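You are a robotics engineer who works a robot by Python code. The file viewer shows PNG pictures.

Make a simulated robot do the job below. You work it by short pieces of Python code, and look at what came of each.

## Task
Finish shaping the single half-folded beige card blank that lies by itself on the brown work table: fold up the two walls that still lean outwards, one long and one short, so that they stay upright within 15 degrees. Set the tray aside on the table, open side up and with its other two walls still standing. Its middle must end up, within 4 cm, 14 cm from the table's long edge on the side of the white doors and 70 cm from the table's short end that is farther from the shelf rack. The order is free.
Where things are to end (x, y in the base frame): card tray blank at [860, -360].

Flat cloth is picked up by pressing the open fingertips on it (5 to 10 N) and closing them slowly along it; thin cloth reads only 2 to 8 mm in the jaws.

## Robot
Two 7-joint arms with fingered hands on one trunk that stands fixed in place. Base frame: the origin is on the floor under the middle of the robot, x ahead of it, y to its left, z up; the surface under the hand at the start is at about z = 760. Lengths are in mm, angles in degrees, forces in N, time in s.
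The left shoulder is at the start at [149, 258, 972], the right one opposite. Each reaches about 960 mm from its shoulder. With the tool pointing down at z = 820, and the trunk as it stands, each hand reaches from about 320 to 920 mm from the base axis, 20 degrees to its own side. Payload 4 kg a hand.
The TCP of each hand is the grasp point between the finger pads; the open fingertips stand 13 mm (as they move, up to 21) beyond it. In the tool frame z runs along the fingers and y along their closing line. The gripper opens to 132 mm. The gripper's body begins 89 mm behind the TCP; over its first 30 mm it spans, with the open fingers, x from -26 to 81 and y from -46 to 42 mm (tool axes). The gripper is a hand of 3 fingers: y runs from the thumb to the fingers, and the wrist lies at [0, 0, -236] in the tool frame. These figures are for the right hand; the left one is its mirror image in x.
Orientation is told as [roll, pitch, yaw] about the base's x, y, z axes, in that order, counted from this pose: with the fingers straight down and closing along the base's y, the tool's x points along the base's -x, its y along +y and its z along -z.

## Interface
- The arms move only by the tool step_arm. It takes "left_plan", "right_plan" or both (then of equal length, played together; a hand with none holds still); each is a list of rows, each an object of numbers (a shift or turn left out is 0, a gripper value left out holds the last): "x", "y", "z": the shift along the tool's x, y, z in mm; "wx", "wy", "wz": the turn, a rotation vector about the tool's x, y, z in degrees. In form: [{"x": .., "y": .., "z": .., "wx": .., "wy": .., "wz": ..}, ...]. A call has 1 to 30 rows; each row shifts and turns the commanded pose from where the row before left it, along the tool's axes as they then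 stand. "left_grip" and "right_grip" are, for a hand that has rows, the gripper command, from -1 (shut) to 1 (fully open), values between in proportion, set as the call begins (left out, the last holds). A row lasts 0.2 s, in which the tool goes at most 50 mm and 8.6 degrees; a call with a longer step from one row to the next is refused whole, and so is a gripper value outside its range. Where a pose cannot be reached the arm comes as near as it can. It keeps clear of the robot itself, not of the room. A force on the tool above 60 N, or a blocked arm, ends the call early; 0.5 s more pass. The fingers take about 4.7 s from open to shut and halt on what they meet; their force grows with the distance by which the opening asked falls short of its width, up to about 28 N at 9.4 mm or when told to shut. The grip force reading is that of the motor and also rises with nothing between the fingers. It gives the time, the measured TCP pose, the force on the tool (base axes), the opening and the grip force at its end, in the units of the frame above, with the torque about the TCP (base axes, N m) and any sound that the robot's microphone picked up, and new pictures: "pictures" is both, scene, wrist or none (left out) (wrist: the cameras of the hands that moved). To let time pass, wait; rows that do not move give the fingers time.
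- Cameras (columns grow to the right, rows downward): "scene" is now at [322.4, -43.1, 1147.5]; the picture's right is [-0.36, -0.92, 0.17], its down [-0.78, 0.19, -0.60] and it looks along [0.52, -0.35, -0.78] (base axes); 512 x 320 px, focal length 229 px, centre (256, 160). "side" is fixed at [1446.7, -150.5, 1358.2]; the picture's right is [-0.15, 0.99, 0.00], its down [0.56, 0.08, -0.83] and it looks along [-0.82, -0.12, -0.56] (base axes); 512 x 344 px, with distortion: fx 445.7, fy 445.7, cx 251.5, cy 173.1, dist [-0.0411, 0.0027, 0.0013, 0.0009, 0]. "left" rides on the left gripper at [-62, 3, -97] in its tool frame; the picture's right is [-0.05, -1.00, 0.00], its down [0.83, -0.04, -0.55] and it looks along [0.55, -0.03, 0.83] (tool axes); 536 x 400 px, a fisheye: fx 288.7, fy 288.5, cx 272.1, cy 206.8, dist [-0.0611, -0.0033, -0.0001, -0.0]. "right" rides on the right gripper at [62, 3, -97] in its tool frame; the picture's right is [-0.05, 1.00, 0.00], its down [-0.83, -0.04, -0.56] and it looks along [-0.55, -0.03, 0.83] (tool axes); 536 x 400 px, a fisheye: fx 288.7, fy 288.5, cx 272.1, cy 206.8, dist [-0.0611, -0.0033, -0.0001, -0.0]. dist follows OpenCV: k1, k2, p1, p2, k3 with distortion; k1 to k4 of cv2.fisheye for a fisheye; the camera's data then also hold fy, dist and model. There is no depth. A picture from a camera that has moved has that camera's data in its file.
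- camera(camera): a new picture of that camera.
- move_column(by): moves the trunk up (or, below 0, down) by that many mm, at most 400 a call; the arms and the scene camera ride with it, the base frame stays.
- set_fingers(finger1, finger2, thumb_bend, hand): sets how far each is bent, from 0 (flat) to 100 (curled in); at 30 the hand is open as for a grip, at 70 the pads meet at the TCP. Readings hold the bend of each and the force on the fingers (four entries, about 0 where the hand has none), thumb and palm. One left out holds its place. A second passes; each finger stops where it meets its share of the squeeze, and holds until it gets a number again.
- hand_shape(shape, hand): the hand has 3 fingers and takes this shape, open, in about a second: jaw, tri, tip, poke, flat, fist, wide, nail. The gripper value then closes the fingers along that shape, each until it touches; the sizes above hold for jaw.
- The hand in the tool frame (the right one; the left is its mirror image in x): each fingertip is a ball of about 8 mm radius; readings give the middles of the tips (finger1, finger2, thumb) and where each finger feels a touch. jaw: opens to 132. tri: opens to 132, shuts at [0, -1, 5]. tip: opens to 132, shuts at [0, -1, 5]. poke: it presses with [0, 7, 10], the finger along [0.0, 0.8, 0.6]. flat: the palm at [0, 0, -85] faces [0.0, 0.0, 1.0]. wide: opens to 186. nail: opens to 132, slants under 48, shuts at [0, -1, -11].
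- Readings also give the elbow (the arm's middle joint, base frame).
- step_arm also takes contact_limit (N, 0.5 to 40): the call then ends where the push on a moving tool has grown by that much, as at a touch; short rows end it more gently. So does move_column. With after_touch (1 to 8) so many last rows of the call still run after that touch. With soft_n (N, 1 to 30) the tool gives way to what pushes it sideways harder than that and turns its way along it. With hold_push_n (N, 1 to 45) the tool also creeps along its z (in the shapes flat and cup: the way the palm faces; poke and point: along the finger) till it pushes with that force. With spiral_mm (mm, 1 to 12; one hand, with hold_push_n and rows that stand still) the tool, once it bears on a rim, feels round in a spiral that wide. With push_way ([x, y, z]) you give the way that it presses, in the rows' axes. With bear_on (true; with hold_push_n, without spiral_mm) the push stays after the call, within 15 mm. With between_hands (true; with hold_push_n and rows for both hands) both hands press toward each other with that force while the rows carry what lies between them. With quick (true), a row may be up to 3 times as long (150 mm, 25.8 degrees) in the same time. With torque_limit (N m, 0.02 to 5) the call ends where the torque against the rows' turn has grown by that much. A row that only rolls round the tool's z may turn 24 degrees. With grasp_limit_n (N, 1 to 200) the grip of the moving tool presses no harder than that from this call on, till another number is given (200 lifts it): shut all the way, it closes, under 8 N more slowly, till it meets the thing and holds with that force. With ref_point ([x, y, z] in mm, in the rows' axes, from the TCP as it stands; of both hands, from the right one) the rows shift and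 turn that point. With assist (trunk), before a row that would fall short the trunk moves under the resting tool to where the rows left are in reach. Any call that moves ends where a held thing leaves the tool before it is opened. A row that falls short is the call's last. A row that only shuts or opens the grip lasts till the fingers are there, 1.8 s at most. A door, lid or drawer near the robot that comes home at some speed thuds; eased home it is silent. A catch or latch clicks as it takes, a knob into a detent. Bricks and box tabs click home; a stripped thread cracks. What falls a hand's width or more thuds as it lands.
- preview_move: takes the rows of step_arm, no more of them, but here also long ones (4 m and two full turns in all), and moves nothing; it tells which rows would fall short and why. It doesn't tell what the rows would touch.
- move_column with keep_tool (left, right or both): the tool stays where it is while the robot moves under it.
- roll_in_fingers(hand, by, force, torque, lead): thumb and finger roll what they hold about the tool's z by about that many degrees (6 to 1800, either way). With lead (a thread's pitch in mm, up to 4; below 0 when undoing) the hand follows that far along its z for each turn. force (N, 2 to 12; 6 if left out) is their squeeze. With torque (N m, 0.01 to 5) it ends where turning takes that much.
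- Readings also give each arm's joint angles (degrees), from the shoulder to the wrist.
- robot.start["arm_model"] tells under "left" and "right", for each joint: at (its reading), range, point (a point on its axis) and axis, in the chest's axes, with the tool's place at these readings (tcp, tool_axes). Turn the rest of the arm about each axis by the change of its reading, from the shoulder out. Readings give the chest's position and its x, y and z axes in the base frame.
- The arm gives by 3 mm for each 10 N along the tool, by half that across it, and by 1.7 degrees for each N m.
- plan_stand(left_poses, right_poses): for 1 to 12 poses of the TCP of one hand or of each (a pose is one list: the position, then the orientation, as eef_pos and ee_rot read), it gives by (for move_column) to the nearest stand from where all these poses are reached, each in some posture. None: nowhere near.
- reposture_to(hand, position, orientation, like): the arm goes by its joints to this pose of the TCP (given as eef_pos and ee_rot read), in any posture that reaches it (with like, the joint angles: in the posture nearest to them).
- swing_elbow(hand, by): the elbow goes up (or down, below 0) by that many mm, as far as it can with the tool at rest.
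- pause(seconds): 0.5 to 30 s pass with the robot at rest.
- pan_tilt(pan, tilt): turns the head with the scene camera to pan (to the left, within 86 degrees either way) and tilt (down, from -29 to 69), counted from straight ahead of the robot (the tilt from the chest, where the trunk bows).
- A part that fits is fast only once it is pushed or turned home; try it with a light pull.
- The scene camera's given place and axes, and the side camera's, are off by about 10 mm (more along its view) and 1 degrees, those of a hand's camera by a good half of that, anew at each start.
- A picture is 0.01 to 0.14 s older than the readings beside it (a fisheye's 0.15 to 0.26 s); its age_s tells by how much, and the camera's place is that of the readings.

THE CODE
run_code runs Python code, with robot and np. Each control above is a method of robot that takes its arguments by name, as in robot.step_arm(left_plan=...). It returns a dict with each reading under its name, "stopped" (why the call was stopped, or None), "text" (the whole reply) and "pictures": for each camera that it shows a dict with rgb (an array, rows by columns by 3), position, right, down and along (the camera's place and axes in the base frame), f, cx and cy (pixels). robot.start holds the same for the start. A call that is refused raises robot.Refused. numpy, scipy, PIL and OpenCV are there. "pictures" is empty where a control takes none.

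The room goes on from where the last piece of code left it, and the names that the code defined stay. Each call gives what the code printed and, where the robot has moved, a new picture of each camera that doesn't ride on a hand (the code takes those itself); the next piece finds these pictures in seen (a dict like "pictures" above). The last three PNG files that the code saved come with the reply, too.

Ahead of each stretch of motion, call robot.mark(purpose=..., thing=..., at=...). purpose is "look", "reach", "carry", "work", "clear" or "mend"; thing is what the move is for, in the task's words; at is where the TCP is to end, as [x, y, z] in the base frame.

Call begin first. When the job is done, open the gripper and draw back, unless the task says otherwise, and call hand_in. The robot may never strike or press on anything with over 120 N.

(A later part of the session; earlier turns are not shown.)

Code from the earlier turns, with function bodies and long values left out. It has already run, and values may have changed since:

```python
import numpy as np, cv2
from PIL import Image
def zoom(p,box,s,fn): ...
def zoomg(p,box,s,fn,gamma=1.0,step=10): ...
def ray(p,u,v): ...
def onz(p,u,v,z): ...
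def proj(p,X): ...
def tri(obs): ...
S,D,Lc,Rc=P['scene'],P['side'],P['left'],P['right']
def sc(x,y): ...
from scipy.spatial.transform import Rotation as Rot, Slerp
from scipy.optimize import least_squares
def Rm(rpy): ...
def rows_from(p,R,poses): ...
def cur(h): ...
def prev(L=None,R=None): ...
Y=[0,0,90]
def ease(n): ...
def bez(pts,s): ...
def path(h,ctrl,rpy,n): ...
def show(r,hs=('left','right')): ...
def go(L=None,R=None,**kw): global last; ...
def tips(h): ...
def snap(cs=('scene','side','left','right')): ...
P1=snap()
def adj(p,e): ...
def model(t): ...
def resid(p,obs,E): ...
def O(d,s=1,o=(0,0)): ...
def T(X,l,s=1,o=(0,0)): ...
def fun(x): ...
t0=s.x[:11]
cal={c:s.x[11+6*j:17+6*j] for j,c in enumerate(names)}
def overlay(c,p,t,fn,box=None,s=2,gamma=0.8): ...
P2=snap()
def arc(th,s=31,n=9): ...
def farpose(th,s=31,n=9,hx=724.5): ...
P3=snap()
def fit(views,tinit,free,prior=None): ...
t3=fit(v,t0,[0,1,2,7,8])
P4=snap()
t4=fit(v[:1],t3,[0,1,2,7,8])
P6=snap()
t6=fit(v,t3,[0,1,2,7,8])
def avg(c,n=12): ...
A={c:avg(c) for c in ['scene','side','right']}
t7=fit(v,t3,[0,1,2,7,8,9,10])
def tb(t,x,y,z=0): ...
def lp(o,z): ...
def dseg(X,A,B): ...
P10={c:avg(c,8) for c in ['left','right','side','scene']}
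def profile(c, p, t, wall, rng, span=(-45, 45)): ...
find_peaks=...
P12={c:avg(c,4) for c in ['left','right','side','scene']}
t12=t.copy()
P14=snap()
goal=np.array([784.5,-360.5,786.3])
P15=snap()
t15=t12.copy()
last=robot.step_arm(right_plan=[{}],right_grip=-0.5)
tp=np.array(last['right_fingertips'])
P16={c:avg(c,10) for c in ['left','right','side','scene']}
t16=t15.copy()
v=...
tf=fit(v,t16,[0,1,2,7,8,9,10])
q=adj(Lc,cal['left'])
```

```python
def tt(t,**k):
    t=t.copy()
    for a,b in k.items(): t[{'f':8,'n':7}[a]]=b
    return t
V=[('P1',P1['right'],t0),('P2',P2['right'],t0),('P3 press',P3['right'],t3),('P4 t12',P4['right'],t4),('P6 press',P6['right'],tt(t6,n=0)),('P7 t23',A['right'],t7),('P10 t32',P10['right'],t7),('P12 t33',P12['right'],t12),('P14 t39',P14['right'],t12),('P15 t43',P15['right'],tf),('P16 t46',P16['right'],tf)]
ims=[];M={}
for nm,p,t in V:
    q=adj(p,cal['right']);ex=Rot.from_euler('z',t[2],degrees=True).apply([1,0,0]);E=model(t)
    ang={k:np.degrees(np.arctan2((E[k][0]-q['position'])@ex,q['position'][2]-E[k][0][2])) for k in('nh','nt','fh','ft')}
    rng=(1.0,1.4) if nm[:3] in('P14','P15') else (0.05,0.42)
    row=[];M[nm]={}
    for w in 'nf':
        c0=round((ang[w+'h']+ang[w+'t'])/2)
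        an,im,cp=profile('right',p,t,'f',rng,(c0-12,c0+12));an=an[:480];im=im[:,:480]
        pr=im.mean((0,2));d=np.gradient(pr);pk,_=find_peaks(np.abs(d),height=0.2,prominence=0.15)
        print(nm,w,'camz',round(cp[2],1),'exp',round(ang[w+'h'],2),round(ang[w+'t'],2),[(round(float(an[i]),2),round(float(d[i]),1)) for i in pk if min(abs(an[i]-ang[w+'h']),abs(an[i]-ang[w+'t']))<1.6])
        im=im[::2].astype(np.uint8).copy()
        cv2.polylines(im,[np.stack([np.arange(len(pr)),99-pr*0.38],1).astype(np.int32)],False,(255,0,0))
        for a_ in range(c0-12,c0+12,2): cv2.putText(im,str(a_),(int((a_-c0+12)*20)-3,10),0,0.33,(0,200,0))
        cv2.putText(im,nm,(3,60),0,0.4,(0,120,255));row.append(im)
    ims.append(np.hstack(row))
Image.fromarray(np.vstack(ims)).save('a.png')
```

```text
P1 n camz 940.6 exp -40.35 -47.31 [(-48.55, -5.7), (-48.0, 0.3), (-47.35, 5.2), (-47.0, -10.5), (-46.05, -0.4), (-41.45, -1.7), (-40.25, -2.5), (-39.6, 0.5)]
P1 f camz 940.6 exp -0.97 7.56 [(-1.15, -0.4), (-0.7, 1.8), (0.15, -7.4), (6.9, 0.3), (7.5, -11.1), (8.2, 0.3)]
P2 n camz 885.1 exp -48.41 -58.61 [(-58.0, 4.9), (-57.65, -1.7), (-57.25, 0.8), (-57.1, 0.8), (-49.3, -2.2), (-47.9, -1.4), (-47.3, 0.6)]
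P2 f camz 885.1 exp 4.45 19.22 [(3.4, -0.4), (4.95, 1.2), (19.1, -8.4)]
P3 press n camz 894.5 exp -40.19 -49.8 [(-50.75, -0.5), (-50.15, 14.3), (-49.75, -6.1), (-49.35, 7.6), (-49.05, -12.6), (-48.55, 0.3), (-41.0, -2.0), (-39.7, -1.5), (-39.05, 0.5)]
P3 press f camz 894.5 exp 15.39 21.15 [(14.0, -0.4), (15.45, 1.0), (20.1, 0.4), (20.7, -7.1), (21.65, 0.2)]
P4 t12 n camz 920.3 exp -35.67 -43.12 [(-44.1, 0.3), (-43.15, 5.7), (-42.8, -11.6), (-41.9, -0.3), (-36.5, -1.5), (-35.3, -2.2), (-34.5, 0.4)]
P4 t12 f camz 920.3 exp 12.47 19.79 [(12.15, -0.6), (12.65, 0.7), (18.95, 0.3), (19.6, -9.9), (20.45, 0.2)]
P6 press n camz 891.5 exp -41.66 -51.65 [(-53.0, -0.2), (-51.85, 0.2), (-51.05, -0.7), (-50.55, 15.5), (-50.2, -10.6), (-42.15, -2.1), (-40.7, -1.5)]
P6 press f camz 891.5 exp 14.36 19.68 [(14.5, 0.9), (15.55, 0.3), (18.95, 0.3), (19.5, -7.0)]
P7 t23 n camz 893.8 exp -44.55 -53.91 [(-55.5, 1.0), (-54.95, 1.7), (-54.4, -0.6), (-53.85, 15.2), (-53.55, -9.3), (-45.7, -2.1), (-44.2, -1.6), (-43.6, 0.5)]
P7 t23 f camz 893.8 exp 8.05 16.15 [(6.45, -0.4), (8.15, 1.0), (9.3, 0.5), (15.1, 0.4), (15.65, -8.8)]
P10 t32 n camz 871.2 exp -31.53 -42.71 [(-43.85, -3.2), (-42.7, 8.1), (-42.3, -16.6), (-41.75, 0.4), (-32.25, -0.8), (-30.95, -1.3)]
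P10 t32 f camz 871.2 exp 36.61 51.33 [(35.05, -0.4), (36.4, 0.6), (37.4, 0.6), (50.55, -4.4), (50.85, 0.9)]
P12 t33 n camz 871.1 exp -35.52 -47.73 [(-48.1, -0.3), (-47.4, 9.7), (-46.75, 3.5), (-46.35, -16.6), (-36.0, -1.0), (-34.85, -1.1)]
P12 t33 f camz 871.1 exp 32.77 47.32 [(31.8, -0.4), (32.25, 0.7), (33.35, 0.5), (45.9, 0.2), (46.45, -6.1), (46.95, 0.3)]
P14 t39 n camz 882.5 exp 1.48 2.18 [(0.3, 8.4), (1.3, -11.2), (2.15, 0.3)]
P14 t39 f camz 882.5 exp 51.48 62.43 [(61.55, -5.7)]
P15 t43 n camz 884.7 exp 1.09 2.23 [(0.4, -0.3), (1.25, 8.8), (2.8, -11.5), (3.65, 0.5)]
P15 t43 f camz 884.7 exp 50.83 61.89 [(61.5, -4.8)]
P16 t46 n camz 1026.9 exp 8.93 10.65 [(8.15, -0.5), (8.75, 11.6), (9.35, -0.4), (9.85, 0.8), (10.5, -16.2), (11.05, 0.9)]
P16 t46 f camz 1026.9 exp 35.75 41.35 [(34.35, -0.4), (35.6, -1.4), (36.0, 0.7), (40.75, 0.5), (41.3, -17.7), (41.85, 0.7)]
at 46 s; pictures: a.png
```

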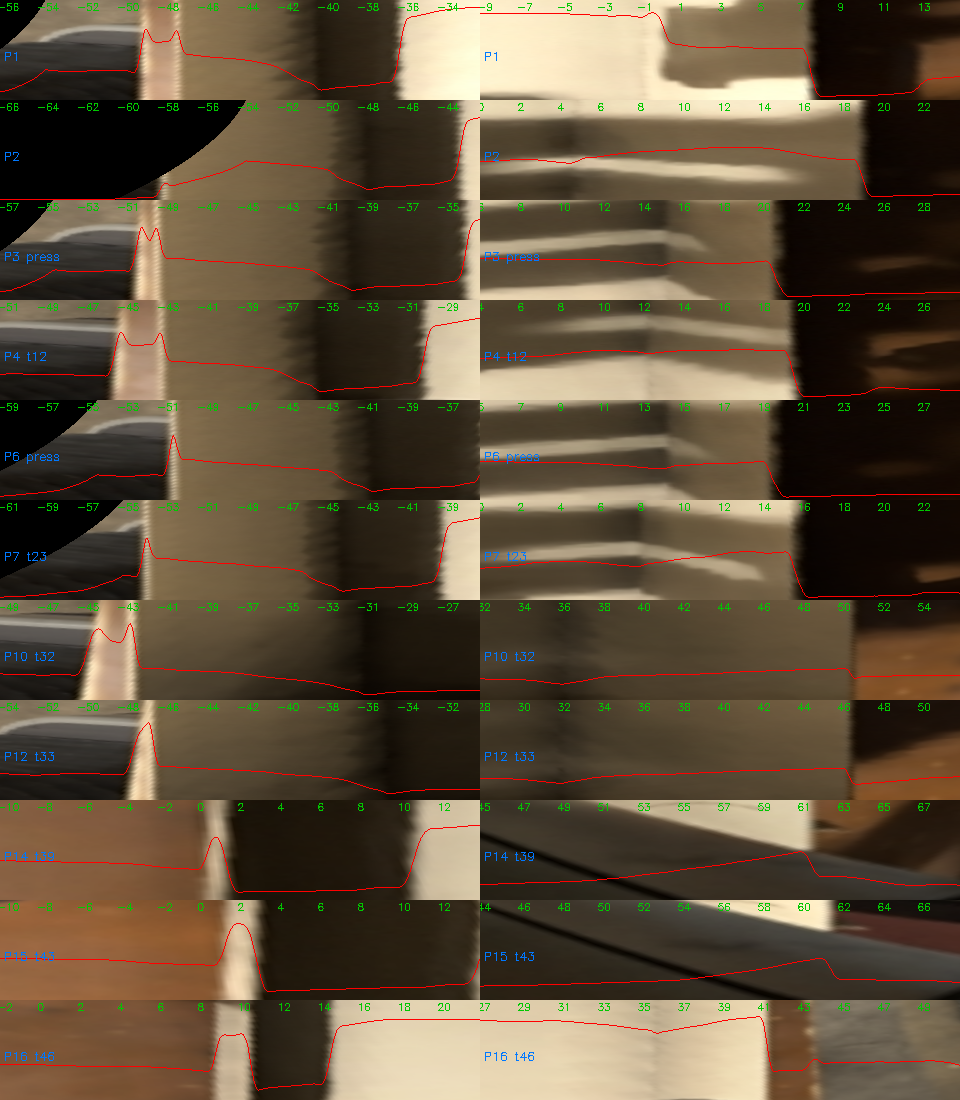

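```python
Dt=np.array([[940.6,-40.1,-47.0,-0.9,7.5],[885.1,-47.8,-57.65,4.6,19.1],[894.5,-39.55,-49.05,15.35,20.7],[920.3,-35.15,-42.8,12.45,19.6],[891.5,-40.55,-50.2,14.4,19.6],[893.8,-44.05,-53.55,8.05,15.65],[871.2,-30.8,-42.3,36.15,50.6],[871.1,-34.7,-46.35,32.05,46.5],[1026.9,8.75,10.5,35.8,41.3]])
n=len(Dt)
for th_ in (0,0.5,1.0):
    def f(x):
        z0,H,W,roll,tn=x[:5];X=x[5:5+n];TH=np.radians(x[5+n:5+2*n]);dz=x[5+2*n:5+3*n];dr=x[5+3*n:];tn=np.radians(tn);out=[]
        for i in range(n):
            pts=[(0,0) if i<n-1 else (-th_,-th_),(-H*np.sin(tn),H*np.cos(tn)),(W,0),(W+H*np.sin(TH[i])+th_*np.cos(TH[i]),H*np.cos(TH[i])-th_*np.sin(TH[i]))]
            out+=[(np.degrees(np.arctan2(px-X[i],Dt[i,0]+dz[i]-z0-pz))+roll+dr[i]-Dt[i,1+j])/(0.2,0.08,0.15,0.08)[j] for j,(px,pz) in enumerate(pts)]
        return np.r_[out,dz/0.7,dr/0.15,roll/0.5]
    x0=np.r_[761,38.5,149,0,0,[152,138,110,112,112,128,66,76,-42],[36,36,0,12,0,12,12,12,12],np.zeros(2*n)]
    s=least_squares(f,x0);sd=np.sqrt(np.diag(np.linalg.inv(s.jac.T@s.jac)))
    print(th_,s.x[:5],sd[:5],'theta',s.x[5+n:5+2*n],'sd',sd[5+n:5+2*n],'cost',round(2*s.cost,1))
```

```text
0 [754.9  40.2 153.5   0.1  -0.9] [1.7 1.  1.8 0.3 1.2] theta [35.2 35.5 -1.  12.1 -1.1 12.  12.4 12.  12. ] sd [1.5 1.7 0.7 1.  0.7 0.8 2.6 2.1 2.7] cost 5.8
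0.5 [755.2  39.7 153.1   0.   -0.4] [1.7 1.  1.8 0.3 1.2] theta [34.9 35.5 -1.5 11.7 -1.7 11.5 12.8 12.1 11.9] sd [1.5 1.8 0.7 1.  0.7 0.8 2.7 2.1 2.8] cost 5.3
1.0 [755.6  39.2 152.7  -0.    0.2] [1.7 1.  1.8 0.3 1.2] theta [34.7 35.4 -2.1 11.2 -2.3 10.9 13.1 12.2 11.9] sd [1.5 1.8 0.7 1.  0.7 0.8 2.8 2.2 2.9] cost 4.9
at 46 s; pictures: none, as the robot has not moved
```

Request:
hand_in()

```text
Handed in.
```

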